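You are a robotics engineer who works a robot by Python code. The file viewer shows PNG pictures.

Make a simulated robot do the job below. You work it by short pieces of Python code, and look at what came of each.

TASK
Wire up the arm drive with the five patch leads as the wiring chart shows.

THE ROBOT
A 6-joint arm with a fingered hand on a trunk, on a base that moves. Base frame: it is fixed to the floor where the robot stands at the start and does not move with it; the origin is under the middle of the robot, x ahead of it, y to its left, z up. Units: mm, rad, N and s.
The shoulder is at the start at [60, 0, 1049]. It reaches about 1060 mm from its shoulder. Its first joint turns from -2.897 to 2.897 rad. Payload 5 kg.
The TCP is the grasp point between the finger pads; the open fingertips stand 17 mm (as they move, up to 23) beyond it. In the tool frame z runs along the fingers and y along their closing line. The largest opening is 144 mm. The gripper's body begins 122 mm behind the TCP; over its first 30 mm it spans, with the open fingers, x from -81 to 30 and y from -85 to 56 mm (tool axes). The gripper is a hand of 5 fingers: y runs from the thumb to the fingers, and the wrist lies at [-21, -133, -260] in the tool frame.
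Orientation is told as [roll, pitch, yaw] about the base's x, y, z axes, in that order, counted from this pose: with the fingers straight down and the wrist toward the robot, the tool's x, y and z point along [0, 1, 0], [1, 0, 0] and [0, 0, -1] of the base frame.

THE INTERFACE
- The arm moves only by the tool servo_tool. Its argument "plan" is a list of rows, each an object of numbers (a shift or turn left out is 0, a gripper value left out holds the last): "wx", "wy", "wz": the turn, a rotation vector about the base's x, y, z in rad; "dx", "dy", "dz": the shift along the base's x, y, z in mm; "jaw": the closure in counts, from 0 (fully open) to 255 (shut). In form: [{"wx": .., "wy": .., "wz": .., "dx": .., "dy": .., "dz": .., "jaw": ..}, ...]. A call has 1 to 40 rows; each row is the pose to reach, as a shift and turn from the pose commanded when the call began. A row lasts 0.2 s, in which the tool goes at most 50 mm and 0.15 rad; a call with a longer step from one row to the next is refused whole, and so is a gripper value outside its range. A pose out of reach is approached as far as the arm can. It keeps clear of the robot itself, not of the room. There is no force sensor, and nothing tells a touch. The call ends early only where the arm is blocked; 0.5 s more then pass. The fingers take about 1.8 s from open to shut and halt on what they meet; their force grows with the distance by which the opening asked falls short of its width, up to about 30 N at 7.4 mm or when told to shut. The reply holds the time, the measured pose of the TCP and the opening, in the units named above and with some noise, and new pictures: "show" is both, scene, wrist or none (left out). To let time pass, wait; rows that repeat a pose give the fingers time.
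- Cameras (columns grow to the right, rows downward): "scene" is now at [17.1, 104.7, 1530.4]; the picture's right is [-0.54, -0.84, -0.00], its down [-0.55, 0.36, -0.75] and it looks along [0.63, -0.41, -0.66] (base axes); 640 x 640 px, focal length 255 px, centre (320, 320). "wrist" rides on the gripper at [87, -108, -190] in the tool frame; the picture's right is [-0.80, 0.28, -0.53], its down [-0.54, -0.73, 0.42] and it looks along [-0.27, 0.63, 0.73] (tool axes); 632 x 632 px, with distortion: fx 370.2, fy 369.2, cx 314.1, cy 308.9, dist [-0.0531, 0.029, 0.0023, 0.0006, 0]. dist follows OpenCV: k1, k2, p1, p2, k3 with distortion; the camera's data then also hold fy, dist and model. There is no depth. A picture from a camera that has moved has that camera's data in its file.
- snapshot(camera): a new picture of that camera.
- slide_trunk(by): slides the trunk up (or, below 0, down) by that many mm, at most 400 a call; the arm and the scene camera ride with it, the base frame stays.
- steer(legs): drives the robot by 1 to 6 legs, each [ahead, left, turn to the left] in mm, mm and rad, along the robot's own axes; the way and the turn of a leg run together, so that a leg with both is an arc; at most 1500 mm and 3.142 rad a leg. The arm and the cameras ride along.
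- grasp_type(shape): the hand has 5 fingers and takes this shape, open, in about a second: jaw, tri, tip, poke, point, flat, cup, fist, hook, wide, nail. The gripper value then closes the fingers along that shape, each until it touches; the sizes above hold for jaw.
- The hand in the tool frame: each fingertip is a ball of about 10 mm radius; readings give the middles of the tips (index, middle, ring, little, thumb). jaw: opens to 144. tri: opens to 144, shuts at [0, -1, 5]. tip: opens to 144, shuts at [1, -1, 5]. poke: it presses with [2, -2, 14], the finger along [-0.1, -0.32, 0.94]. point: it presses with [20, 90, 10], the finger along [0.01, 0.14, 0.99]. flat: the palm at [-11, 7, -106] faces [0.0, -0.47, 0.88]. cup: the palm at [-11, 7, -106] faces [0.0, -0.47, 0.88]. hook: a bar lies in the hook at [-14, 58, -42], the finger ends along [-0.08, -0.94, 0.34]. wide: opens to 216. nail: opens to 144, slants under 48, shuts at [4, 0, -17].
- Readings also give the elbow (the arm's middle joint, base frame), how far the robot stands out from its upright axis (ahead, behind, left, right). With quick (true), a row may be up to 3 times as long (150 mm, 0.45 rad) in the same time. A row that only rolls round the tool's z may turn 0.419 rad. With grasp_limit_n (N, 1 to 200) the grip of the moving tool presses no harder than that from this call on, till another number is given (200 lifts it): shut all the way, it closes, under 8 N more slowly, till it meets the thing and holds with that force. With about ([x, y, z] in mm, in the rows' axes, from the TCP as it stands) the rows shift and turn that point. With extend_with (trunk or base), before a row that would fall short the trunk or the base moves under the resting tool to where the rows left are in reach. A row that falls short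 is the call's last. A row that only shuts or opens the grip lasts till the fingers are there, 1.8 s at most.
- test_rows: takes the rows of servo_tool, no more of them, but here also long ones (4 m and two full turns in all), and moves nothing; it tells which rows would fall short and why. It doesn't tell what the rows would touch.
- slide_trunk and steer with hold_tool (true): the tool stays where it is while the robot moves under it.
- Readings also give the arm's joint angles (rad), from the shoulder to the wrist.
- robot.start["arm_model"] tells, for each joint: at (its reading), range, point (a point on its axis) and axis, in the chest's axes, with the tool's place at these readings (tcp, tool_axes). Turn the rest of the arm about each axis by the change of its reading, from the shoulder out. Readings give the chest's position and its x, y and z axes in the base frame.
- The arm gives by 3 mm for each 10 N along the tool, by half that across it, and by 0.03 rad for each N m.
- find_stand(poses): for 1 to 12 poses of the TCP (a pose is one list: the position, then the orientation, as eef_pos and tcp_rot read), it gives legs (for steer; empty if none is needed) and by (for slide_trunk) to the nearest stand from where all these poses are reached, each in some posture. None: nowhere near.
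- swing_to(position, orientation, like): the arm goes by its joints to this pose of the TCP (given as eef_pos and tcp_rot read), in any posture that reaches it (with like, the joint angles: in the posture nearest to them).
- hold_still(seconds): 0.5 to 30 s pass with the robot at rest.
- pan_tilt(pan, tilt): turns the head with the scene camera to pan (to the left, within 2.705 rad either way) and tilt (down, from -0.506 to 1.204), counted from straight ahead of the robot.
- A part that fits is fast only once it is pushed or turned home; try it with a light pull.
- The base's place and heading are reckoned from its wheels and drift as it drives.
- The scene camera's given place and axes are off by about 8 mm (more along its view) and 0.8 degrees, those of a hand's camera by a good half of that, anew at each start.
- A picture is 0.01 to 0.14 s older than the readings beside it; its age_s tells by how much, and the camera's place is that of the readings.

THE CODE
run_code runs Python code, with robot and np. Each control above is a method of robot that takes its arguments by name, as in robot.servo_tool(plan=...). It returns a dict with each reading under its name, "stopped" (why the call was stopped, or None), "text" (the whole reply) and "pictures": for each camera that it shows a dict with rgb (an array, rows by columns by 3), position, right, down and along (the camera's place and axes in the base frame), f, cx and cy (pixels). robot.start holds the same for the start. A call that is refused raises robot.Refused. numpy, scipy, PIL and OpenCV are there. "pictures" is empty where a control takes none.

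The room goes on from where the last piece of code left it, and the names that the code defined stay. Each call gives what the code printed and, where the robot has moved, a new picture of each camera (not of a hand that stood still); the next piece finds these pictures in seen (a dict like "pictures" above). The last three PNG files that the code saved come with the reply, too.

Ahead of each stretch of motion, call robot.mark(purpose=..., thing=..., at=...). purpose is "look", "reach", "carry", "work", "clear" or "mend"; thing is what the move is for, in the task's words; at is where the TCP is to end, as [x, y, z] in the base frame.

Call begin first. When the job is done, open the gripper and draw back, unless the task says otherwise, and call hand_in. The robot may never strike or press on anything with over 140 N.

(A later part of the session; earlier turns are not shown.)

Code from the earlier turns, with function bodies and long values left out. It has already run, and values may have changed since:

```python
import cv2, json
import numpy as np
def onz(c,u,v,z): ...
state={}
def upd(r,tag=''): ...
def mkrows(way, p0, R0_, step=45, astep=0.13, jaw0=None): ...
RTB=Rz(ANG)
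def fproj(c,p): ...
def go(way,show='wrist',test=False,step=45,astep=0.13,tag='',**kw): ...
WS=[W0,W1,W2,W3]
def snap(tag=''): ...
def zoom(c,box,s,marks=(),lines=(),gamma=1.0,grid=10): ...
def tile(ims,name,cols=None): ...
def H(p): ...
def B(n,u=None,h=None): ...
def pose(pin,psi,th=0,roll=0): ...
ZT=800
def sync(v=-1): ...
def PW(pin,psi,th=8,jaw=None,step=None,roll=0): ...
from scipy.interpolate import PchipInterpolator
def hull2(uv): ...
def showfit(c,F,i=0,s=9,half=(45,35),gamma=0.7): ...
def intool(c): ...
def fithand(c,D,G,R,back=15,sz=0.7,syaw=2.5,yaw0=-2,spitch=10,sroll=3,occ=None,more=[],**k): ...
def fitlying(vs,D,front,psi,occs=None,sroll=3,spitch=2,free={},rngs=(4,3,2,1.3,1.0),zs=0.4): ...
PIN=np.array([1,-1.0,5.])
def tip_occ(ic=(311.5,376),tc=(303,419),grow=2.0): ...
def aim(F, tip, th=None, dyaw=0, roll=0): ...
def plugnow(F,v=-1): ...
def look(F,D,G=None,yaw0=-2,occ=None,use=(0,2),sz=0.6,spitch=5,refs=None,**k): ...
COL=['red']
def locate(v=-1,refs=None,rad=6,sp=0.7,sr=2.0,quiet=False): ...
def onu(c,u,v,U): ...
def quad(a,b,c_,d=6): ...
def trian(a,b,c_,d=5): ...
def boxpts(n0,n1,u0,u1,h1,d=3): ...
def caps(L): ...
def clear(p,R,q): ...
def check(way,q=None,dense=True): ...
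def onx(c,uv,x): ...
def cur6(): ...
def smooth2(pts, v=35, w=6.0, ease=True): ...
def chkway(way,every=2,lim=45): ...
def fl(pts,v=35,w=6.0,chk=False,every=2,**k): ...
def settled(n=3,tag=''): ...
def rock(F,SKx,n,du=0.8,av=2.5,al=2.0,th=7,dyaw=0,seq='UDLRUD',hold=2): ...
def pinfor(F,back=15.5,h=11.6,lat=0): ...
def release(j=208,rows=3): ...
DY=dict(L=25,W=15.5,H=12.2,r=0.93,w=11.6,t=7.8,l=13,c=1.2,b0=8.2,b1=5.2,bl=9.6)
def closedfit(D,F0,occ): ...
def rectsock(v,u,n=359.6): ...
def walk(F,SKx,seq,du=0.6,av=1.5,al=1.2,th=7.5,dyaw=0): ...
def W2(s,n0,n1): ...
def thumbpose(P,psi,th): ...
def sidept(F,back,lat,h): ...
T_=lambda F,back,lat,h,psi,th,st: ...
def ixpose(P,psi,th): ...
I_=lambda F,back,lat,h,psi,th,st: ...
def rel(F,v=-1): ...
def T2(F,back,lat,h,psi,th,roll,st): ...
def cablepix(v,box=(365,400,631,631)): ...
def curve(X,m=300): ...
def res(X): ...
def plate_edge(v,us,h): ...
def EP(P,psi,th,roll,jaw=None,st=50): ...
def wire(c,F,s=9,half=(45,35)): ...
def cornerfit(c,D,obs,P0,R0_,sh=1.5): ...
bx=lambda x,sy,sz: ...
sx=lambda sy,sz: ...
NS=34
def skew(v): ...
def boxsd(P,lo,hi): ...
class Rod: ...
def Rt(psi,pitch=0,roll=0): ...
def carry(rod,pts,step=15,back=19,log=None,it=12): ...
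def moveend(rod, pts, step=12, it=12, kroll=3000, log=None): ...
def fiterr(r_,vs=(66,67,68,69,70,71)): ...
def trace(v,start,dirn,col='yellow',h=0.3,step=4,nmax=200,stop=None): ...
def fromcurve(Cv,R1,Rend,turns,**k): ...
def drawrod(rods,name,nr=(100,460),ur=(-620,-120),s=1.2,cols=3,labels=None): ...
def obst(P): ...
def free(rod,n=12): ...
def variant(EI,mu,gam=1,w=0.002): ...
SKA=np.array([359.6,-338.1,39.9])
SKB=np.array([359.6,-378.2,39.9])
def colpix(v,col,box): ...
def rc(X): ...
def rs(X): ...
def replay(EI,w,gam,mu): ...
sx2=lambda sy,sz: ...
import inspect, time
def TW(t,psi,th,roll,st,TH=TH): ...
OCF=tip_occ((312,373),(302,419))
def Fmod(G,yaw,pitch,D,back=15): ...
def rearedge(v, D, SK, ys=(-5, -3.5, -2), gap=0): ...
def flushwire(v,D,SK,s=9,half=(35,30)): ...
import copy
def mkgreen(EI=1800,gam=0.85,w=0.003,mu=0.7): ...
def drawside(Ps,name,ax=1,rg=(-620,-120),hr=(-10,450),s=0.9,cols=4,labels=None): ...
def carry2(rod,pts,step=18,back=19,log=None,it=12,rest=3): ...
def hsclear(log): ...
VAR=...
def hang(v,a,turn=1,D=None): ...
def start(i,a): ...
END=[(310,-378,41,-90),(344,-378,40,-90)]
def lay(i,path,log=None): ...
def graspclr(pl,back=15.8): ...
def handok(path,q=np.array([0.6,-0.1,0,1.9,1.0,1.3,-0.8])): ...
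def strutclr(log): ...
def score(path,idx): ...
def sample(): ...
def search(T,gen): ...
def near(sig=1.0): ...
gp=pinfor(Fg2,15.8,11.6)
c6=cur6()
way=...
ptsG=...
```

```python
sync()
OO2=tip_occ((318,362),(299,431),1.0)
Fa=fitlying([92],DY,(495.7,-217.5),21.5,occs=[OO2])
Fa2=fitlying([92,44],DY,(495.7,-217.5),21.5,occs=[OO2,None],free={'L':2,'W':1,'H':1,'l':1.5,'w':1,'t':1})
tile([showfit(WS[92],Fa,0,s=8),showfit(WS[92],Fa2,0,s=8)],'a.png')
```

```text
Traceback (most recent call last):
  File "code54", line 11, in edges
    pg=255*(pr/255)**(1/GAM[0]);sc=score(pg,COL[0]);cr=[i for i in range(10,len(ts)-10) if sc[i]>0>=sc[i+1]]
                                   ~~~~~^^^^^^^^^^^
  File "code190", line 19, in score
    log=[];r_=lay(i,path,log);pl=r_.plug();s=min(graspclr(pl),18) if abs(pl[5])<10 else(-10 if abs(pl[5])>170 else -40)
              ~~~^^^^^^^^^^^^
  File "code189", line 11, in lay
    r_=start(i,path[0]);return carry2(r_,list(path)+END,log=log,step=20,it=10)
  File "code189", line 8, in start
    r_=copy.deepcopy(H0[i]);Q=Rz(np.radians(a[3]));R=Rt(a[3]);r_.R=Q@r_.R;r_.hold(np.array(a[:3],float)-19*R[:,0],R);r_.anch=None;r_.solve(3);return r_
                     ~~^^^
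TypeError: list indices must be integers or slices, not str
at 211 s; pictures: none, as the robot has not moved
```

```python
import linecache,ast,re
srcs={k:''.join(v[2]) for k,v in linecache.cache.items() if re.fullmatch(r'code\d+',k) and len(v)>2}
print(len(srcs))
defs={}
for k in sorted(srcs,key=lambda s:int(s[4:])):
    try: tr=ast.parse(srcs[k])
    except Exception: continue
    for nd in tr.body:
        if isinstance(nd,ast.FunctionDef): defs.setdefault(nd.name,[]).append((k,ast.get_source_segment(srcs[k],nd)))
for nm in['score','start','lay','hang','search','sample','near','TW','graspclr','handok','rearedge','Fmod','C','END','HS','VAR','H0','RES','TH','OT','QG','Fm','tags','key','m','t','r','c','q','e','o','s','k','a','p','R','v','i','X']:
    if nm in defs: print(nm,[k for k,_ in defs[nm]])
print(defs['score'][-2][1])
```

```text
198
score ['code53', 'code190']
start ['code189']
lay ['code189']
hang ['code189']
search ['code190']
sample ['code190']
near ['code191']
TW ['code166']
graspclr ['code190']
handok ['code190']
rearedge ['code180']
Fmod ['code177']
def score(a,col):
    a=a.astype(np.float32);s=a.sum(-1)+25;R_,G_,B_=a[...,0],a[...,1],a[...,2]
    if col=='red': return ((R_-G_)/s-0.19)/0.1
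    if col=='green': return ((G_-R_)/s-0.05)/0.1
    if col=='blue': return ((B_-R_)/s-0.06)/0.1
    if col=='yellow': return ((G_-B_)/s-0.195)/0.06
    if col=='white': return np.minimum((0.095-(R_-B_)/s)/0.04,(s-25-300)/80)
at 211 s; pictures: none, as the robot has not moved
```

```python
exec(defs['score'][-1][1].replace('def score(','def layscore('));exec(defs['search'][-1][1].replace('o=score(','o=layscore('))
exec(defs['score'][0][1])
def clashes(first=163):
    import dis,types
    assigned=set()
    S={k:''.join(v[2]) for k,v in linecache.cache.items() if re.fullmatch(r'code\d+',k) and len(v)>2}
    for k,src in S.items():
        if int(k[4:])>=first:
            try: co=compile(src,'x','exec')
            except Exception: continue
            assigned|={i.argval for i in dis.get_instructions(co) if i.opname in('STORE_NAME','STORE_GLOBAL')}
    def gl(co):
        out={i.argval for i in dis.get_instructions(co) if i.opname=='LOAD_GLOBAL'}
        for c_ in co.co_consts:
            if isinstance(c_,types.CodeType): out|=gl(c_)
        return out
    res={}
    for nm,f_ in list(globals().items()):
        if isinstance(f_,types.FunctionType) and re.fullmatch(r'code\d+',f_.__code__.co_filename) and int(f_.__code__.co_filename[4:])<first:
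            for g_ in gl(f_.__code__)&assigned: res.setdefault(g_,[]).append(nm)
    return res
print(clashes())
Fa=fitlying([92],DY,(495.7,-217.5),21.5,occs=[OO2])
Fa2=fitlying([92,44],DY,(495.7,-217.5),21.5,occs=[OO2,None],free={'L':2,'W':1,'H':1,'l':1.5,'w':1,'t':1})
tile([showfit(WS[92],Fa,0,s=8),showfit(WS[92],Fa2,0,s=8)],'a.png')
```

```text
{'score': ['edges', 'trace', 'colpix'], 'copy': ['variant'], 'C': ['replay']}
front [ 495.33 -217.      4.43] psi 21.9 pitch up 0.5 roll 0.6 cost 8/104 {}
front [ 495.62 -217.75    4.44] psi 21.8 pitch up -0.1 roll -1.5 cost 32/192 {'L': 24.11, 'W': 15.49, 'H': 12.53, 'l': 12.23, 'w': 12.08, 't': 7.44}
at 211 s; pictures: a.png
```

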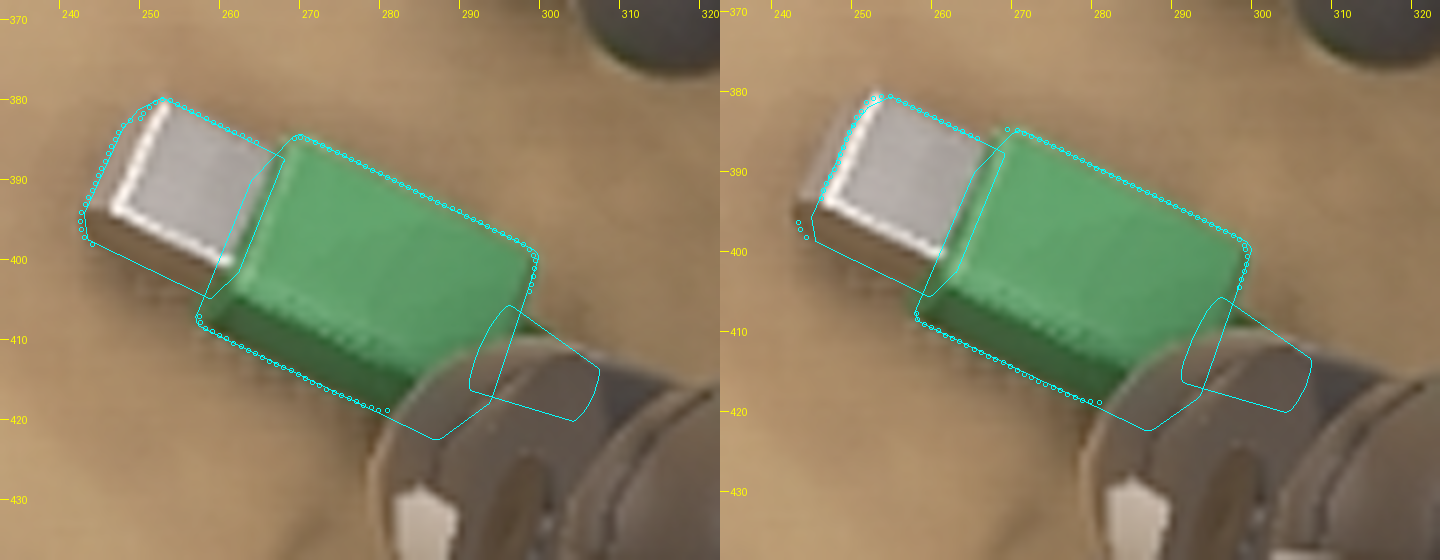

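```python
pn=pinfor(Fa,16.0,12.2,-0.7);print(pn);ps=Fa['psi']
way=[PW(pn+[0,0,22],ps,8,None,50),PW(pn+[0,0,10],ps,8,None,50),PW(pn+[0,0,2.5],ps,8,None,50),PW(pn,ps,8,None,50),PW(pn,ps,8,None,50),PW(pn,ps,8,None,50),PW(pn,ps,8,255,50),PW(pn,ps,8,255,50)]
check(way[:4])
go(way,tag='g1 close',grasp_limit_n=25);settled();locate(refs=[92]);sync()
print(state['r']['fingertips'])
FG=closedfit(DY,Fa,OCF)
```

```text
[ 500.66 -232.1    12.2 ]
[ 501. -232.   34.] [-0.14  0.77  0.    1.76  1.5   0.29 -1.76] err 0 {'units': '24(1)'}
[ 501. -232.   22.] [-0.14  0.79  0.    1.75  1.57  0.29 -1.83] err 0 {'units': '18(2)'}
[ 501. -232.   15.] [-0.14  0.81  0.    1.75  1.61  0.29 -1.87] err 0 {'units': '15(2)'}
[ 501. -232.   12.] [-0.14  0.82  0.    1.74  1.63  0.29 -1.89] err 0 {'units': '14(2)'}
t 213.6 T [ 503.  -231.4   17.5] err [1.1 1.7 0.5] [-2. -2.  1.] w 9.0 q [-0.152, 0.817, 0.0, 1.735, 1.613, 0.288, -1.869]
W 93
settled after 1 d 0.0041
locate 93 specks 5 obs 45 med 0.33 dp [ 0.737 -0.165  1.065  0.416 -0.595 -0.403] sd [0.094 0.075 0.17  0.803 1.146 0.54 ]
pin [ 500.81 -230.31   12.81] psi 22.01 th 7.84 roll 0.04
[[1.8, 13.2, 6.5], [-12.0, -5.2, -77.3], [-34.8, -8.5, -87.4], [-51.0, -9.1, -95.6], [-0.1, -17.2, 3.6]]
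front [ 495.45 -217.48    4.51] psi 23.6 pitch up -0.7 roll 0.3 cost 6/65 {}
G [-1.18 -0.76 12.87] tip [26.49 -1.54 17.05] ypr [-1.6  8.6  0.4]
at 214 s; pictures: scene, wrist, a.png
```

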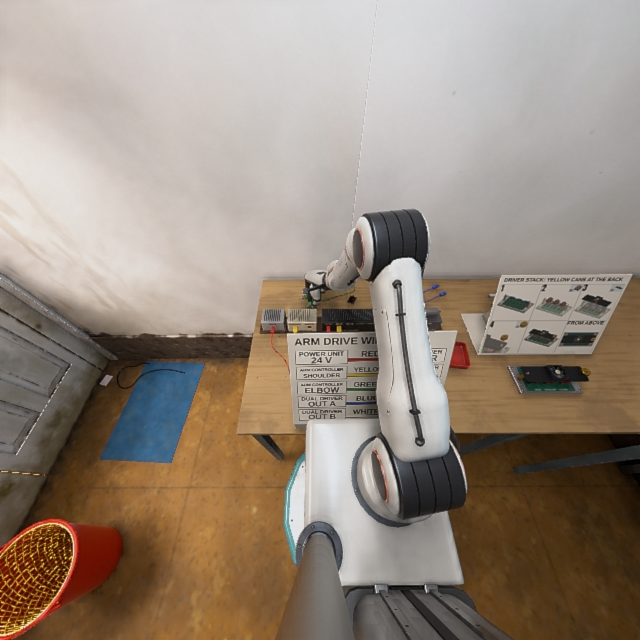

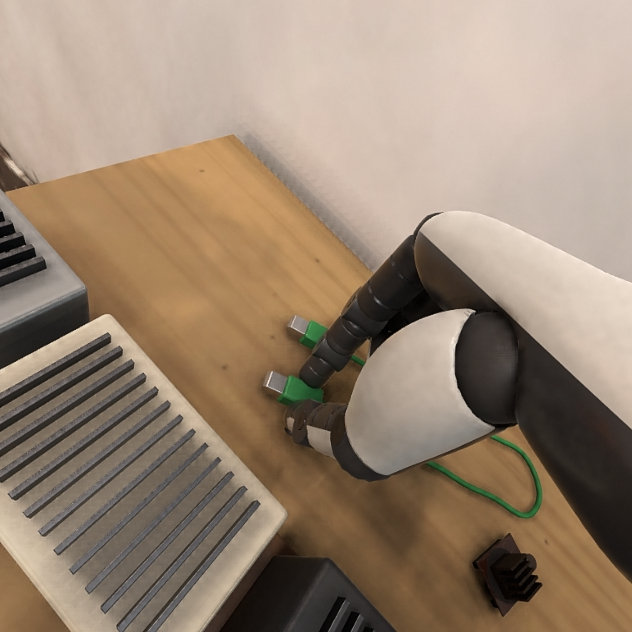

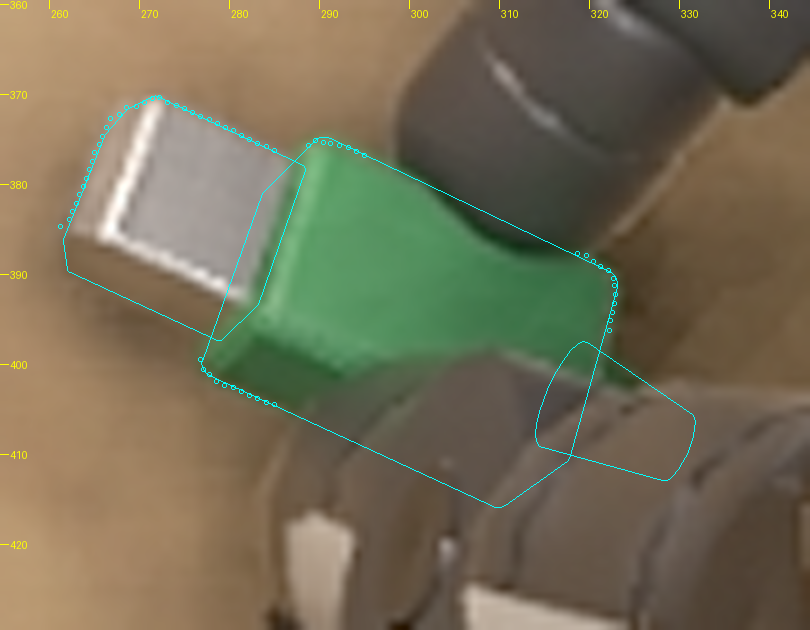

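```python
def shaped(pts,v=44,w=6.5,box=6.4,a0=None):
    # rows (n,u,h,psi,th,roll) along pts at steady speed, box-filtered against the swing of a hanging lead
    a=cur6() if a0 is None else list(a0);pts=[list(x) for x in pts];a[3]+=360*np.round((pts[0][3]-a[3])/360);A=np.array([a]+pts,float);d=np.diff(A,axis=0)
    L=np.maximum(np.linalg.norm(d[:,:3],axis=1)/v,np.linalg.norm(d[:,3:6],axis=1)/w)+1e-6;s=np.r_[0,np.cumsum(L)];f=PchipInterpolator(s,A)
    n=int(np.ceil(s[-1]+box));sc=s[-1]/(n-box);return np.array([f(np.clip((t-np.linspace(0,box,33))*sc,0,s[-1])).mean(0) for t in range(1,n+1)])
def rows2way(A,jaw=None): return [pose(a[:3],a[3],a[4],a[5])+(jaw,50) for a in A]
def simrows(rod,A,log=None,it=10,dh=-7.5):
    pts=[(a[0],a[1],a[2]+dh,a[3],a[5],a[4]-8) for a in A];P=[pts[0]]
    for x in pts[1:]:
        if np.linalg.norm(np.array(x[:4])-P[-1][:4])>2: P.append(x)
    return carry2(rod,P,log=log,it=it)
up=[(504,-222,30,24,8,0),(514,-170,60,28,8,0),(526,-108,135,30,8,4),(524,-104,270,22,8,6),(512,-114,440,20,8,0),(500,-128,545,20,8,0),(400,-280,548,20,8,0),(272,-452,535,20,8,0),(266,-460,478,20,8,0)]
A=shaped(up);print(len(A));way=rows2way(A);chkway(way,2)
print('max step',np.linalg.norm(np.diff([w[0] for w in way],axis=0),axis=1).max())
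for v in VAR:
    rod=mkgreen(*v);log=[];simrows(rod,np.r_[[cur6()],A],log)
    over=min([P_[(P_[:,0]>350)&(P_[:,0]<435),2].min() for a,P_,pl in log if ((P_[:,0]>350)&(P_[:,0]<435)).any()])
    lo=[(a[:3].round(),pl[:2].round()) for a,P_,pl in log if P_[:,2].min()>0][0]
    print('heat sink %.0f'%hsclear(log),'over units %.0f'%over,'lift-off',lo,'end',rod.plug()[:3])
```

```text
31
0 [ 501. -228.   16.] [-0.15  0.81  0.    1.74  1.59  0.29 -1.86] err 0 {'units': '16(2)'}
2 [ 506. -208.   32.] [-0.18  0.8   0.    1.71  1.4   0.3  -1.66] err 0 {'units': '29(1)'}
4 [ 513. -172.   68.] [-0.23  0.77  0.    1.64  0.96  0.33 -1.22] err 0 {}
6 [ 521. -134.  129.] [-0.29  0.71  0.    1.54  0.51  0.45 -0.78] err 0 {'wall': '41(8)'}
8 [ 524. -110.  204.] [-0.33  0.64  0.    1.44  0.2   0.62 -0.5 ] err 0 {'wall': '36(8)'}
10 [ 522. -106.  287.] [-0.34  0.55  0.    1.38  0.04  0.77 -0.36] err 0 {'wall': '41(8)'}
12 [ 517. -110.  375.] [-0.35  0.45  0.    1.31 -0.07  0.91 -0.29] err 0 {}
14 [ 509. -119.  456.] [-0.34  0.38  0.    1.22 -0.14  1.06 -0.3 ] err 0 {}
16 [ 490. -145.  512.] [-0.31  0.3   0.    1.2  -0.16  1.17 -0.35] err 0 {}
18 [ 457. -194.  543.] [-0.24  0.18  0.    1.29 -0.14  1.23 -0.45] err 0 {}
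20 [ 409. -264.  547.] [-0.11 -0.    0.    1.49 -0.05  1.24 -0.6 ] err 0 {}
22 [ 354. -342.  545.] [ 0.07 -0.16  0.    1.66  0.03  1.31 -0.82] err 0 {}
24 [ 308. -404.  532.] [ 0.26 -0.27  0.    1.78  0.1   1.39 -1.04] err 0 {}
26 [ 279. -443.  511.] [ 0.39 -0.32  0.    1.88  0.14  1.42 -1.2 ] err 0 {}
28 [ 268. -458.  491.] [ 0.45 -0.33  0.    1.94  0.18  1.41 -1.28] err 0 {}
30 [ 266. -460.  478.] [ 0.46 -0.34  0.    1.97  0.2   1.38 -1.29] err 0 {}
max step 48.63414699256463
heat sink 24 over units 104 lift-off (array([ 510., -117.,  440.]), array([ 519., -158.])) end [ 292.9 -513.6   54.8]
heat sink 16 over units 100 lift-off (array([ 510., -117.,  440.]), array([ 520., -153.])) end [ 288.8 -510.9   50.1]
heat sink 15 over units 105 lift-off (array([ 510., -117.,  440.]), array([ 520., -162.])) end [ 297.1 -516.7   59.8]
heat sink 11 over units 104 lift-off (array([ 510., -117.,  440.]), array([ 534., -162.])) end [ 291.4 -514.8   54.3]
heat sink 17 over units 107 lift-off (array([ 512., -114.,  423.]), array([ 541., -112.])) end [ 302.  -515.2   62.3]
heat sink 16 over units 122 lift-off (array([ 514., -113.,  405.]), array([ 530., -131.])) end [ 312.8 -523.9   83.2]
at 214 s; pictures: none, as the robot has not moved
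```

```python
rows=mkrows(way,state['pc'],state['Rc'],45,0.15,state.get('jaw'));tr=robot.test_rows(plan=rows);print(len(rows),tr['text'][:400])
```

```text
31 every row is in reach
fingertips at the last pose, as now bent (base frame): [[821.0, -198.0, 1277.0], [807.0, -225.0, 1357.0], [807.0, -250.0, 1365.0], [810.0, -267.0, 1370.0], [791.0, -204.0, 1279.0]]
at 214 s; pictures: scene, wrist
```

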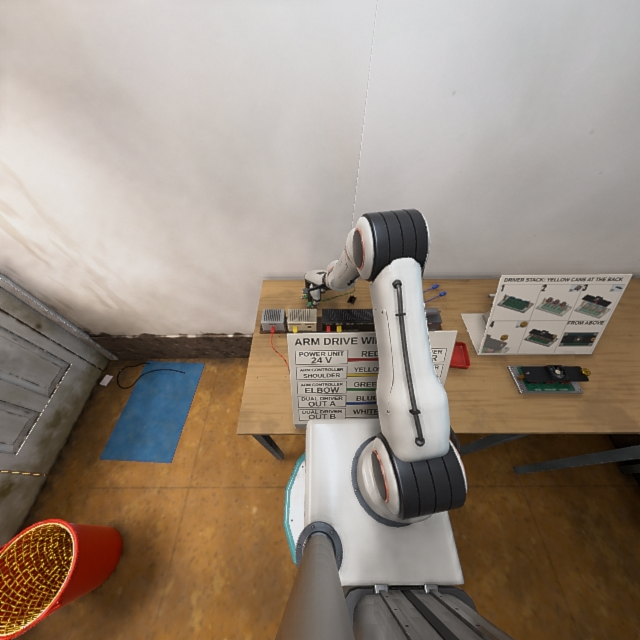

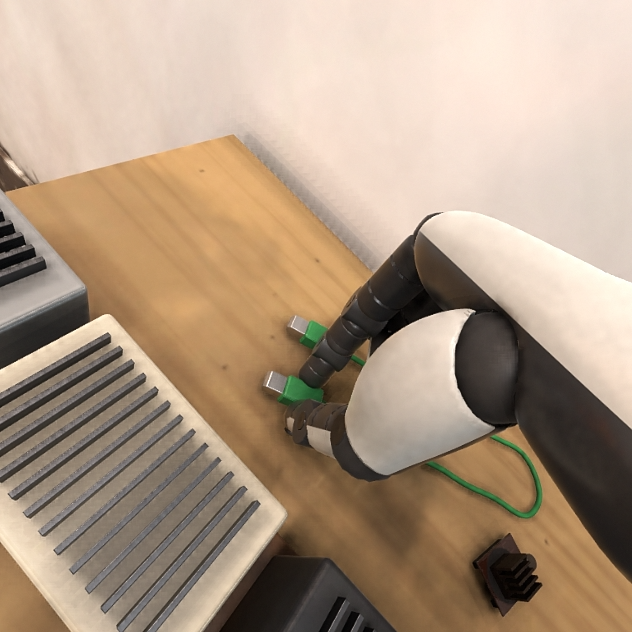

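```python
robot.mark(purpose='carry',thing='first plug of the green lead, to the dual driver IN B',at=[float(x) for x in aim(FG,(350,SKB[1],SKB[2]),th=8)[0]])
go(way,astep=0.15,tag='g1 high',show='both')
ims=[WS[-1]['rgb']]+[robot.snapshot(camera='wrist')['pictures']['wrist']['rgb'] for k in range(3)]
print(state['r']['fingertips'])
c=WS[-1];uv=fproj(c,B(293,-514,55))[0];print(uv)
tile([zoom(x,(uv[0]-60,uv[1]-70,uv[0]+90,uv[1]+60),4,gamma=0.7) for x in ims],'a.png',cols=2)
```

```text
t 220.9 T [ 267.6 -463.1  483.6] err [-0.3 -1.8  0.8] [ 2.  6. -5.] w 9.0 q [0.447, -0.325, 0.0, 1.962, 0.19, 1.381, -1.276]
W 94
[[1.8, 13.2, 6.5], [-12.0, -3.2, -84.6], [-36.3, -5.4, -92.9], [-53.0, -6.6, -99.7], [-0.1, -17.2, 3.6]]
[231.718 488.593]
at 221 s; pictures: scene, wrist, a.png
```

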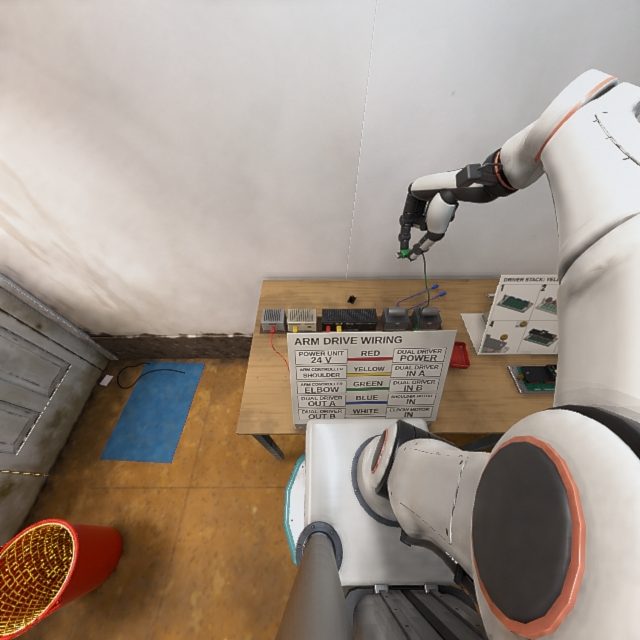

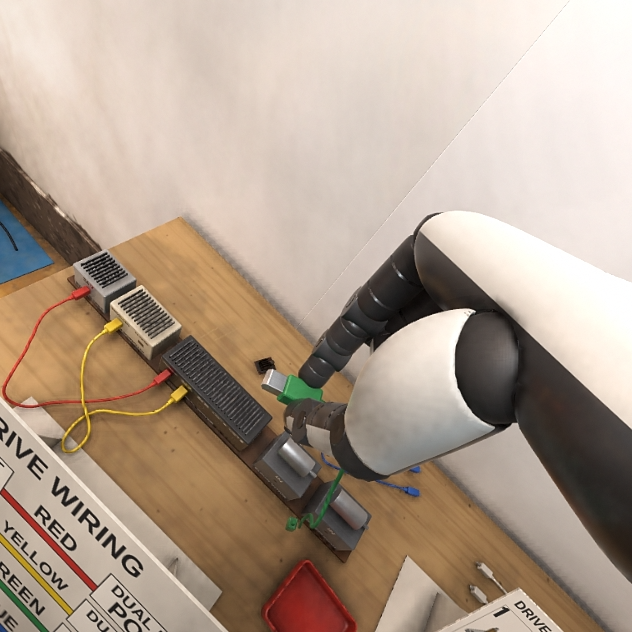

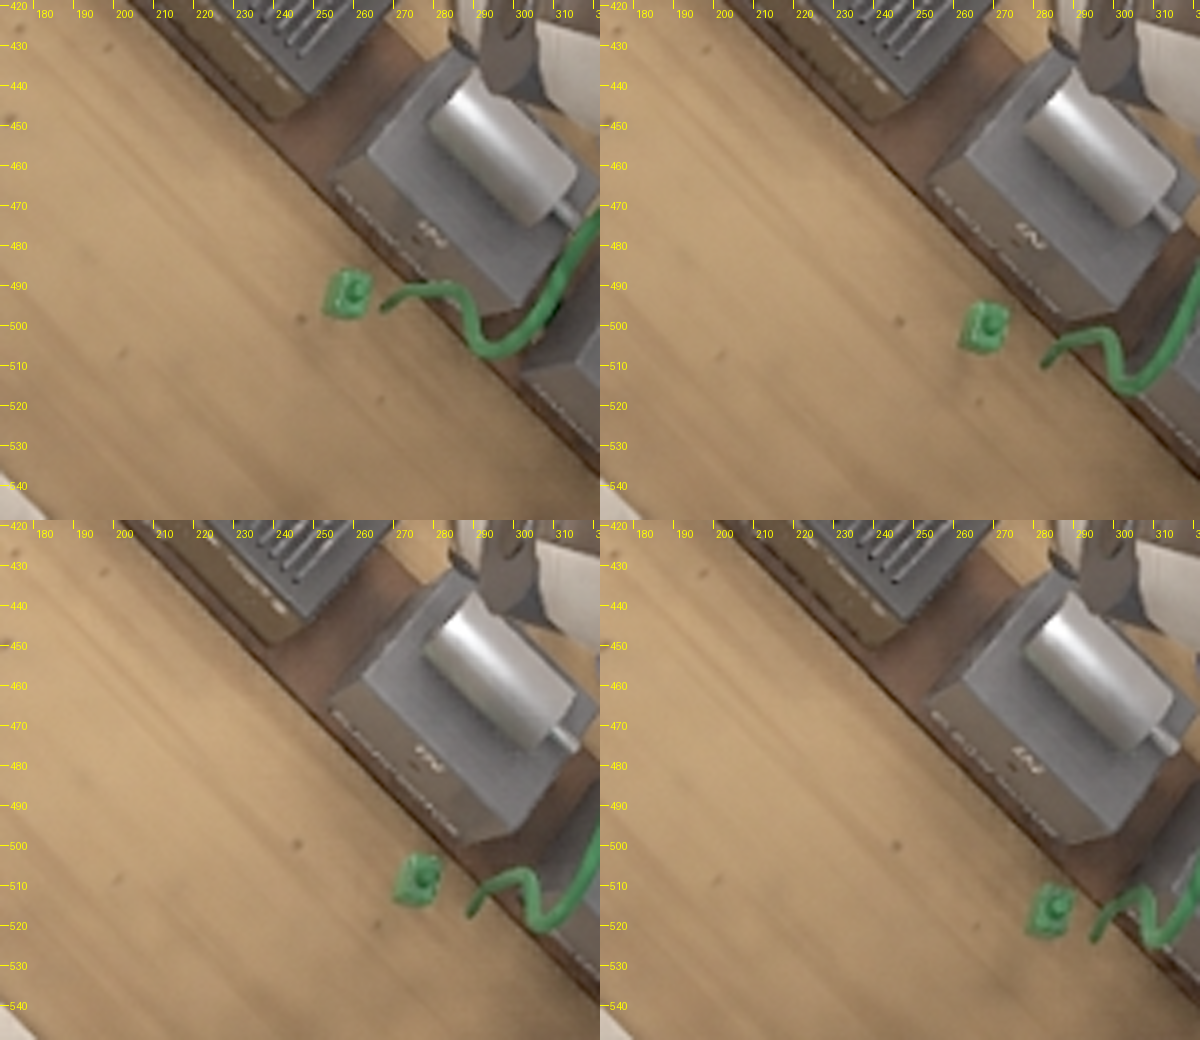

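```python
def greenblob(c,box=(150,430,340,600)):
    a=c['rgb'].astype(np.float32);m_=(score(a,'green')>0).astype(np.uint8);mm=np.zeros_like(m_);mm[box[1]:box[3],box[0]:box[2]]=1;m_=m_*mm
    d=cv2.distanceTransform(m_,cv2.DIST_L2,3);d=cv2.GaussianBlur(d,(0,0),1.5);d[:440]=0;y,x=np.unravel_index(d.argmax(),d.shape);return x,y,d.max()
SW=[];t0=time.time()
for k in range(30):
    r_=robot.snapshot(camera='wrist');c=r_['pictures']['wrist'];x,y,d=greenblob(c);SW.append((r_.get('time_s'),c.get('age_s'),x,y,c['rgb']))
    print(r_.get('time_s'),c.get('age_s'),'%.2f'%(time.time()-t0),x,y,'%.1f'%d,H(onz(WS[94],x,y,ZT+70)).round())
    time.sleep(0.07)
```

```text
None 0.05 6.78 222 504 4.4 [ 265. -516.   70.]
None 0.043 9.06 196 469 4.7 [ 273. -452.   70.]
None 0.03 10.98 192 452 4.5 [ 285. -430.   70.]
None 0.027 12.84 206 451 4.1 [ 301. -444.   70.]
None 0.047 14.67 223 461 4.2 [ 309. -474.   70.]
None 0.033 16.51 250 483 3.8 [ 314. -528.   70.]
None 0.02 18.24 274 509 3.7 [ 312. -583.   70.]
None 0.03 19.96 285 525 3.8 [ 307. -611.   70.]
None 0.05 21.96 286 536 3.5 [ 297. -622.   70.]
None 0.037 23.66 271 538 3.8 [ 280. -605.   70.]
None 0.024 25.68 245 524 4.2 [ 268. -561.   70.]
None 0.021 27.29 217 500 4.6 [ 264. -507.   70.]
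None 0.041 29.08 202 480 4.6 [ 268. -470.   70.]
None 0.037 31.14 196 459 4.5 [ 283. -442.   70.]
None 0.024 32.99 205 453 4.3 [ 298. -445.   70.]
None 0.021 34.66 224 461 4.1 [ 310. -475.   70.]
None 0.041 36.37 243 475 3.9 [ 315. -512.   70.]
None 0.028 38.25 266 499 3.8 [ 314. -563.   70.]
None 0.048 40.08 277 517 3.7 [ 307. -594.   70.]
None 0.035 41.70 280 534 3.4 [ 293. -613.   70.]
None 0.031 43.37 267 537 3.8 [ 277. -599.   70.]
None 0.018 44.92 243 525 4.2 [ 265. -560.   70.]
None 0.028 46.54 224 508 4.5 [ 263. -522.   70.]
None 0.025 48.23 205 483 4.4 [ 268. -476.   70.]
None 0.045 50.00 200 467 4.4 [ 279. -455.   70.]
None 0.032 51.79 205 456 4.4 [ 295. -448.   70.]
None 0.029 53.50 220 459 4.2 [ 307. -469.   70.]
None 0.039 55.17 237 469 3.9 [ 315. -499.   70.]
None 0.045 57.10 259 490 3.9 [ 316. -546.   70.]
None 0.032 58.76 275 513 4.2 [ 309. -588.   70.]
at 228 s; pictures: none, as the robot has not moved
```

```python
r_=robot.hold_still(seconds=18);upd(r_,'wait')
SW=[]
for k in range(12):
    r_=robot.snapshot(camera='wrist');c=r_['pictures']['wrist'];x,y,d=greenblob(c);SW.append((x,y,c['rgb']))
    print(x,y,'%.1f'%d,H(onz(WS[94],x,y,ZT+70)).round())
    time.sleep(0.07)
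tile([zoom(s_[2],(205,455,305,535),4,gamma=0.7) for s_ in SW[::2]],'a.png',cols=3)
```

```text
225 501 4.2 [ 271. -517.   70.]
233 482 4.0 [ 297. -507.   70.]
240 471 4.0 [ 316. -504.   70.]
248 465 3.9 [ 331. -508.   70.]
252 469 4.3 [ 331. -517.   70.]
251 481 4.1 [ 317. -528.   70.]
247 495 4.2 [ 299. -536.   70.]
238 513 4.2 [ 272. -543.   70.]
229 524 4.4 [ 253. -543.   70.]
224 525 4.4 [ 247. -538.   70.]
222 518 4.5 [ 252. -529.   70.]
225 503 4.2 [ 269. -519.   70.]
at 251 s; pictures: scene, wrist, a.png
```

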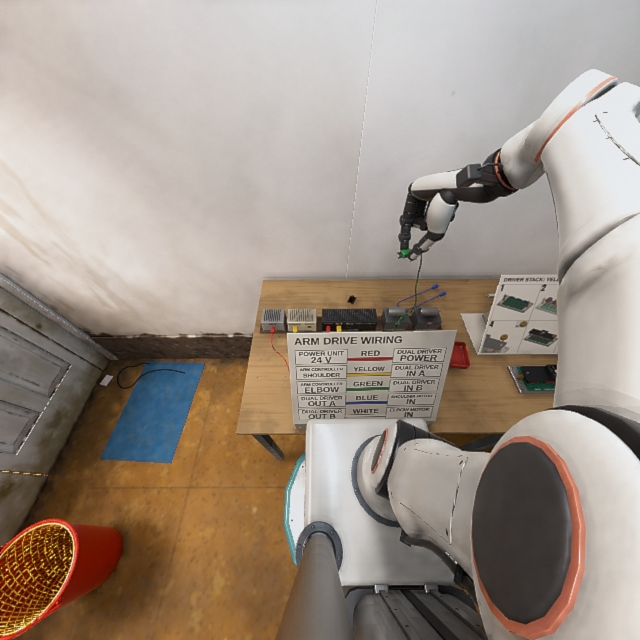

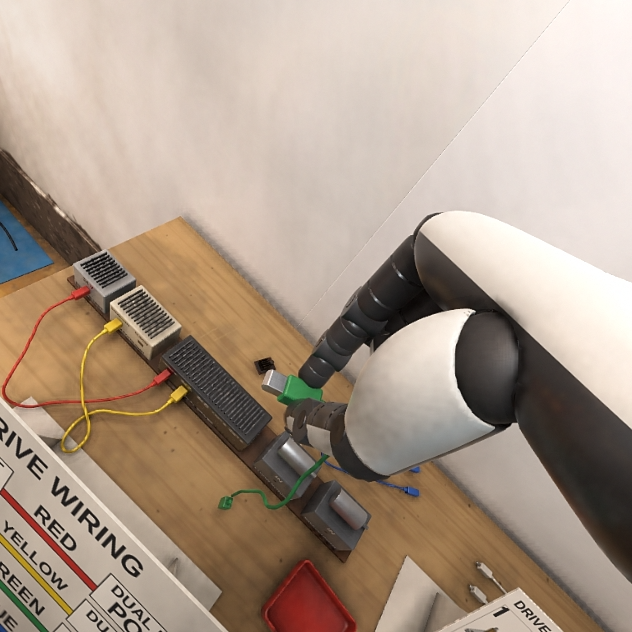

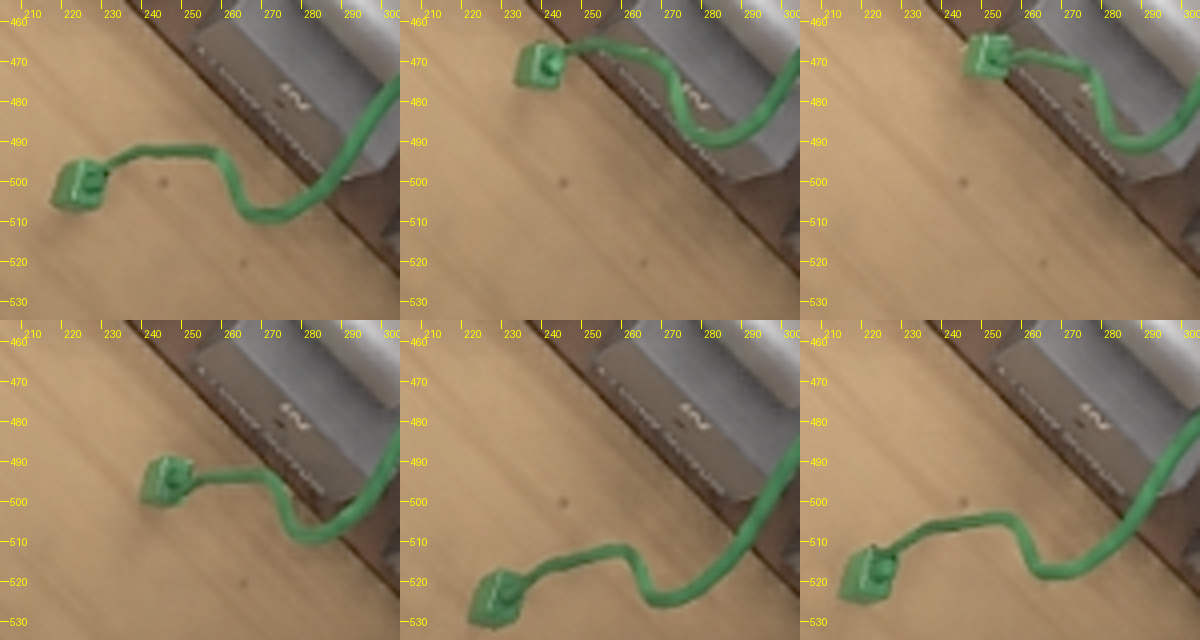

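```python
r_=robot.hold_still(seconds=30);upd(r_,'wait')
SW=[]
for k in range(11):
    r_=robot.snapshot(camera='wrist');c=r_['pictures']['wrist'];x,y,d=greenblob(c);SW.append(H(onz(WS[94],x,y,ZT+70))[:2]);time.sleep(0.07)
SW=np.array(SW);print(SW.min(0).round(),SW.max(0).round())
def layoff(i,path,off,log=None):
    a=np.array(path[0],float);r_=start(i,(a[0]+off[0],a[1]+off[1],a[2],a[3]));L0=a[2]-(r_.P[:,2].min()+1.7)
    return carry2(r_,[(a[0]+off[0],a[1]+off[1],a[2],a[3])]+list(path[1:])+END,log=log,step=20,it=10)
cand={'p':[(266,-463,445,20),(264,-425,405,12),(263,-365,335,-12),(277,-392,230,-78),(299,-383,120,-101)],
'q':[(266,-463,445,20),(262,-410,400,12),(260,-350,325,-20),(279,-400,225,-80),(300,-386,120,-102)],
'r':[(266,-463,445,20),(260,-420,400,12),(258,-385,330,-15),(285,-400,225,-78),(303,-383,120,-98)]}
for k,p_ in cand.items():
    print(k,np.round(handok(p_+END[:1]),2))
    for off in[(0,-8),(14,-8),(-14,-8)]:
        o=[layoff(i,p_,off).plug() for i in(0,1,2,3,4)];print(' ',off,[(int(x[0]),int(x[1]),int(x[3]),int(x[5]),int(graspclr(x))) for x in o])
```

```text
[ 288. -525.] [ 288. -525.]
p [23.4   0.65  2.47  0.  ]
  (0, -8) [(274, -491, -160, 0, 25), (285, -477, -159, 0, 16), (274, -490, -150, 0, 34), (275, -489, -146, 0, 36), (299, -482, -144, 0, 14)]
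  (14, -8) [(277, -488, -154, 0, 28), (281, -488, -154, 0, 23), (277, -491, -151, 0, 30), (278, -488, -139, 0, 39), (263, -502, -166, 179, 32)]
  (-14, -8) [(270, -481, -166, 0, 26), (309, -487, -162, 0, -6), (274, -489, -146, 0, 37), (274, -489, -147, 0, 36), (304, -481, -143, 0, 11)]
q [24.48  0.69  2.47  0.  ]
  (0, -8) [(278, -482, -144, 0, 34), (253, -506, -170, 0, 29), (281, -476, -138, 0, 37), (276, -487, -158, 0, 25), (290, -477, -148, 0, 20)]
  (14, -8) [(278, -484, -147, 0, 32), (334, -504, -126, 0, 0), (280, -477, -141, 0, 36), (274, -484, -142, 0, 40), (290, -476, -148, 0, 20)]
  (-14, -8) [(271, -483, -150, 0, 37), (268, -480, -165, 0, 28), (280, -475, -135, 0, 41), (267, -484, -151, 0, 39), (289, -476, -144, 0, 24)]
r [27.18  0.65  2.5   0.  ]
  (0, -8) [(334, -549, -157, 0, -13), (267, -489, -167, 0, 27), (272, -488, -143, 0, 42), (273, -492, -157, 0, 28), (292, -477, -144, 0, 21)]
  (14, -8) [(277, -492, -148, 0, 32), (331, -537, -149, 0, -9), (288, -485, -150, 0, 20), (273, -493, -159, 0, 27), (291, -481, -147, 0, 20)]
  (-14, -8) [(308, -452, -129, 0, 20), (261, -483, -169, 0, 32), (268, -489, -146, 0, 42), (269, -493, -158, 0, 32), (282, -471, -132, 0, 42)]
at 284 s; pictures: scene, wrist
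```

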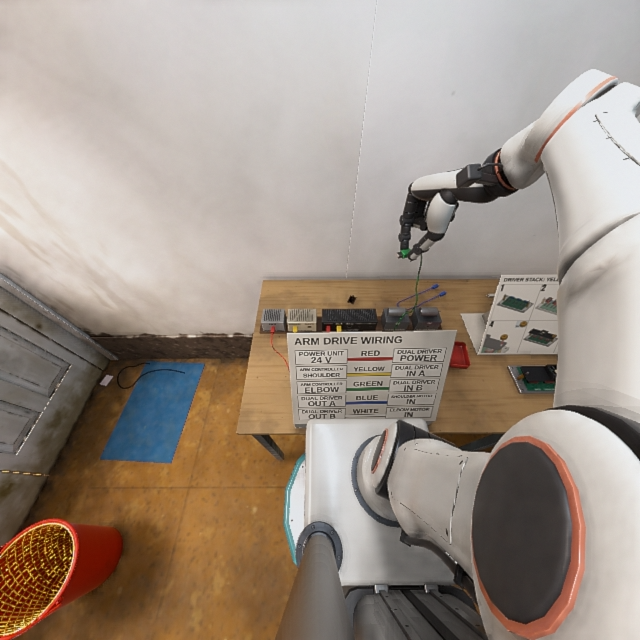

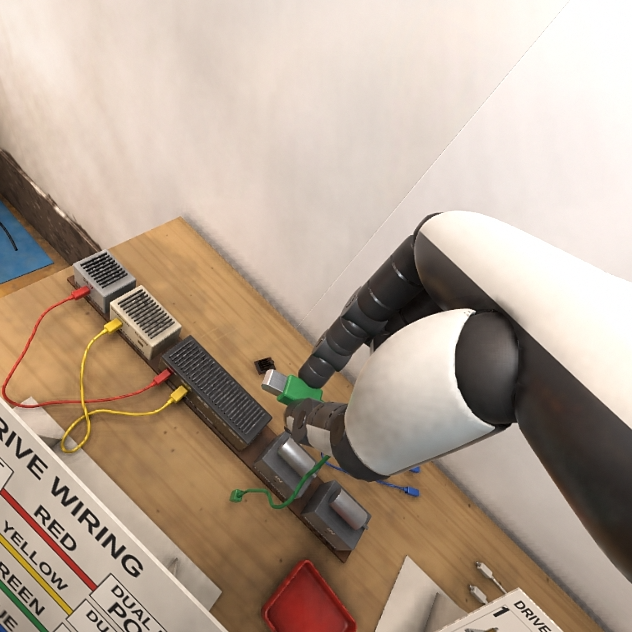

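```python
snap('g hang');settled();locate(refs=[91,92],rad=10,sp=1.0,sr=3);sync();c=WS[-1]
FGh=fithand(c,DY,FG['G']+[0.5,0,0.3],FG['R'],sz=0.5,syaw=20,spitch=8,sroll=4,occ=OCF,use=(0,1,2),rngs=(4,3,2,1.3,1.0));plugnow(FGh)
Rw=RTB.T@c['tR']@FGh['R'];tail=H(c['tp']+c['tR']@(FGh['p']-34.6*FGh['R'][:,0]));print(tail)
def hangfrom(v,tail,Rw,turn=1,D=None):
    rod=Rod(tail+[0,0,400],Rw,turn,*v[:3],D or DY,v[3])
    for k in range(12): rod.solve(40,fric=False)
    rod.hold(tail,Rw);rod.solve(5,fric=False);return rod
ims=[]
for v in[(1200,0.8,0.002,0.5),(1800,0.85,0.003,0.7),(2600,0.8,0.003,0.7),(3500,0.8,0.006,0.6)]:
    r_=hangfrom(v,tail,Rw);uv=fproj(c,np.array([B(p) for p in r_.P]));print(v,r_.plug()[:3],'low %.0f'%r_.P[:,2].min())
    h_=hull2(uv[NS:NS+12]);ims.append(zoom(c,(215,440,345,525),5,gamma=0.7,lines=[uv[:NS],np.r_[h_,h_[:1]]]))
tile(ims,'a.png',cols=2)
```

```text
W 95
settled after 1 d 0.0041
locate 95 specks 17 obs 18 med 0.14 dp [ 1.232  0.536 -0.429 -0.05  -1.833  1.706] sd [0.634 0.41  0.45  0.709 1.346 0.44 ]
pin [ 265.97 -461.6   478.06] psi 19.76 th 8.04 roll 0.10
G [-0.35 -0.82 12.69] tip [27.42 -1.06 16.26] ypr [-0.5  7.3  2.3] sd [0.19 0.5  0.97 2.67 2.82 1.61] cost 20/86
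tip [ 256.55 -435.52  470.6 ] heading left 110.3 pitch up 0.7 roll 2.2
[ 273.028 -480.171  470.009]
(1200, 0.8, 0.002, 0.5) [ 289.4 -513.    49.4] low 36
(1800, 0.85, 0.003, 0.7) [ 293.5 -515.4   54.1] low 41
(2600, 0.8, 0.003, 0.7) [ 299.5 -521.4   63.1] low 50
(3500, 0.8, 0.006, 0.6) [ 302.4 -516.7   61.6] low 48
at 284 s; pictures: a.png
```

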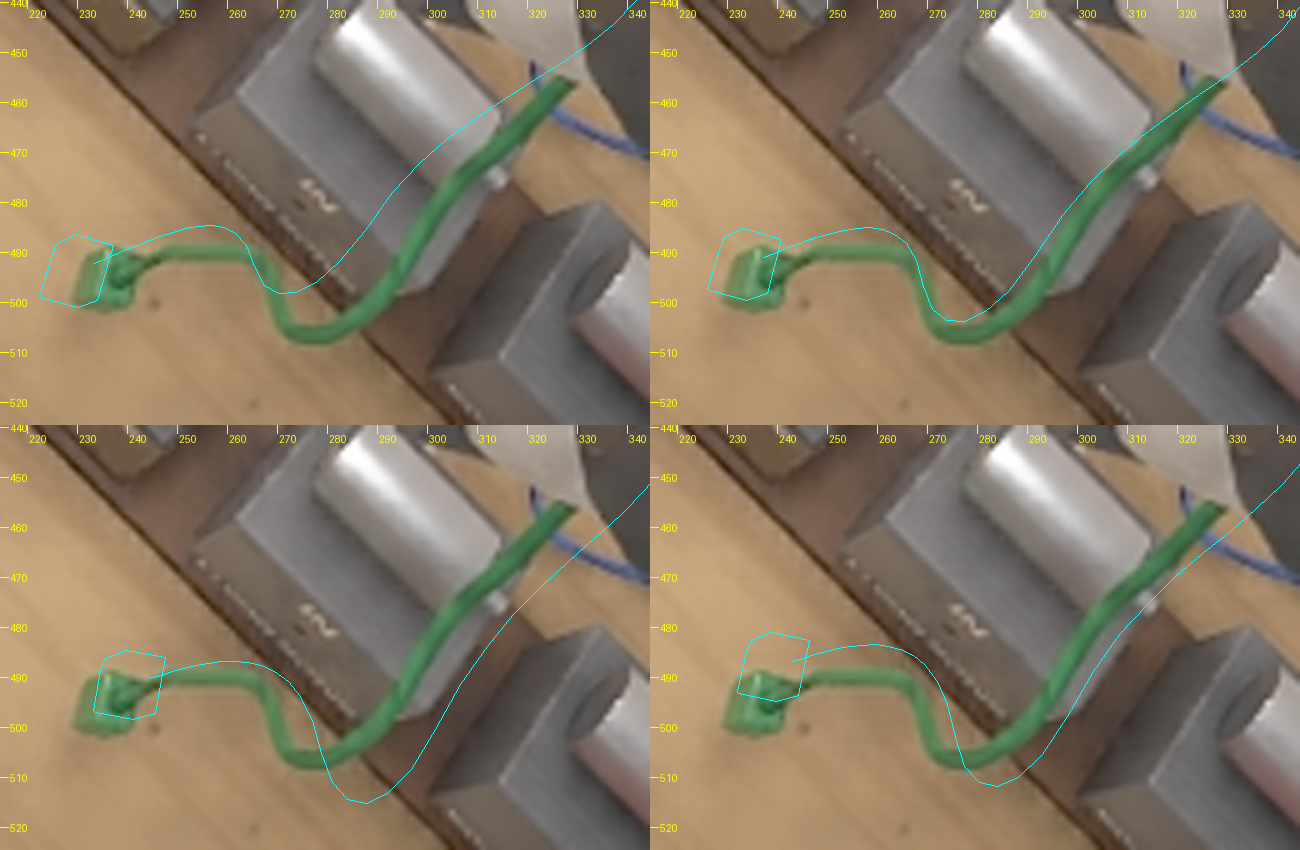

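```python
VG=[(1900,0.85,0.003,0.5),(1900,0.85,0.003,0.95),(1600,1.1,0.002,0.8),(2300,0.7,0.0045,0.6),(1900,1.0,0.003,0.7),(1700,0.7,0.0025,0.7)]
HG=[hangfrom(v,tail,Rw) for v in VG]
p,R,pse,_=aim(FGh,(349,SKB[1],SKB[2]),th=8);pe=H(p+R@PIN);print(pe,pse)
cand={'p':[(266,-461,450,20,8,0),(264,-425,410,12,8,0),(263,-362,340,-12,8,0),(277,-392,238,-78,8,0),(299,-383,128,-101,8,0),(308,-378,62,pse-2,8,0),(*pe,pse,8,0)],
'q':[(266,-461,450,20,8,0),(262,-412,405,12,8,0),(260,-350,330,-18,8,0),(279,-398,233,-80,8,0),(300,-386,128,-102,8,0),(308,-378,62,pse-2,8,0),(*pe,pse,8,0)],
's':[(266,-461,450,20,8,0),(260,-412,405,14,8,0),(256,-365,335,-10,8,0),(275,-388,238,-72,8,0),(298,-383,128,-97,8,0),(308,-378,62,pse-2,8,0),(*pe,pse,8,0)]}
AA={}
for k,p_ in cand.items():
    A=shaped(p_,v=26,w=7,box=3);AA[k]=A;o=[]
    for r0 in HG:
        r_=copy.deepcopy(r0);simrows(r_,np.r_[[cur6()],A,[A[-1]+[23,0,0,0,0,0]]]);o.append(r_.plug())
    print(k,len(A),[(int(x[0]),int(x[1]),int(x[3]),int(x[5]),int(graspclr(x))) for x in o])
chkway(rows2way(AA['q']),2)
```

```text
[ 321.275 -378.025   47.377] -90.49289522824266
p 27 [(278, -494, -151, 0, 29), (279, -488, -141, 0, 37), (278, -490, -135, 0, 44), (328, -515, -134, 0, -3), (292, -498, -140, 0, 25), (279, -489, -142, 0, 35)]
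q 28 [(279, -488, -139, 0, 38), (281, -489, -140, 0, 35), (276, -488, -140, 0, 40), (292, -495, -143, 0, 22), (281, -491, -141, 0, 34), (291, -496, -141, 0, 25)]
s 27 [(314, -509, -129, 0, 14), (276, -488, -145, 0, 35), (274, -489, -142, 0, 41), (279, -486, -148, 0, 30), (284, -495, -141, 0, 32), (278, -488, -140, 0, 39)]
0 [ 266. -462.  473.] [ 0.46 -0.34  0.    1.99  0.2   1.37 -1.3 ] err 0 {}
2 [ 265. -453.  444.] [ 0.43 -0.35  0.    2.07  0.24  1.27 -1.26] err 0 {}
4 [ 263. -419.  409.] [ 0.31 -0.43  0.    2.21  0.25  1.05 -1.01] err 0 {}
6 [ 261. -381.  374.] [ 0.11 -0.5   0.    2.35  0.1   0.79 -0.47] err 0 {}
8 [ 260. -356.  341.] [-0.12 -0.52  0.    2.44 -0.36  0.66  0.35] err 0 {}
10 [ 261. -354.  315.] [-0.27 -0.47  0.    2.48 -0.77  0.74  0.98] err 0 {}
12 [ 264. -365.  295.] [-0.34 -0.39  0.    2.47 -0.99  0.88  1.37] err 0 {}
14 [ 268. -380.  277.] [-0.37 -0.28  0.    2.44 -1.09  1.03  1.62] err 0 {'chart': '43(7)'}
16 [ 274. -392.  256.] [-0.38 -0.16  0.    2.38 -1.13  1.14  1.82] err 0 {'chart': '36(7)'}
18 [ 280. -397.  227.] [-0.39 -0.01  0.    2.31 -1.12  1.23  2.  ] err 0 {'chart': '30(8)'}
20 [ 290. -393.  183.] [-0.4   0.19  0.    2.22 -1.08  1.27  2.2 ] err 0 {'chart': '24(9)'}
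22 [ 299. -386.  130.] [-0.4   0.36  0.    2.15 -1.05  1.24  2.35] err 0 {}
24 [ 307. -380.   80.] [-0.41  0.47  0.    2.15 -1.1   1.1   2.45] err 0 {'units': '43(0)'}
26 [ 318. -378.   51.] [-0.4   0.55  0.    2.14 -1.16  1.01  2.5 ] err 0 {'chart': '37(16)', 'units': '30(0)'}
27 [ 321. -378.   47.] [-0.4   0.56  0.    2.13 -1.17  1.01  2.51] err 0 {'chart': '38(16)', 'units': '27(4)'}
at 284 s; pictures: none, as the robot has not moved
```

```python
go(rows2way(AA['q']),astep=0.15,tag='g1 front');settled()
print(state['r']['fingertips'])
FG2=look(FGh,DY,refs=[53,85,86],occ=OCF,use=(0,1,2),sz=0.4,rngs=(4,3,2,1.3,1.0));sync()
c=WS[-1]
tile([showfit(intool(c),FG2,0,s=8),zoom(c,(270,170,420,310),4,gamma=0.7)],'a.png')
```

```text
t 290.1 T [ 318.7 -377.2   53.5] err [-0.5  2.   1.3] [-0.  5.  3.] w 9.2 q [-0.407, 0.562, 0.0, 2.117, -1.166, 1.018, 2.491]
W 96
settled after 1 d 0.0029
[[1.8, 13.2, 6.5], [-12.0, -3.2, -84.6], [-36.3, -5.4, -92.9], [-53.0, -6.6, -99.7], [-0.1, -17.2, 3.6]]
locate 96 specks 11 obs 113 med 0.34 dp [ 1.775  0.393  0.255  0.28  -0.412 -0.89 ] sd [0.125 0.188 0.269 0.608 0.742 0.424]
pin [ 322.26 -376.13   47.55] psi -90.41 th 7.84 roll 0.11
G [-0.2  -1.26 12.62] tip [27.58 -1.24 16.16] ypr [0.  7.3 1.3] sd [0.18 0.5  0.88 2.86 2.76 1.64] cost 7/66
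tip [ 350.12 -376.1    40.11] heading left -0.4 pitch up 0.6 roll 1.2
at 290 s; pictures: scene, wrist, a.png
```

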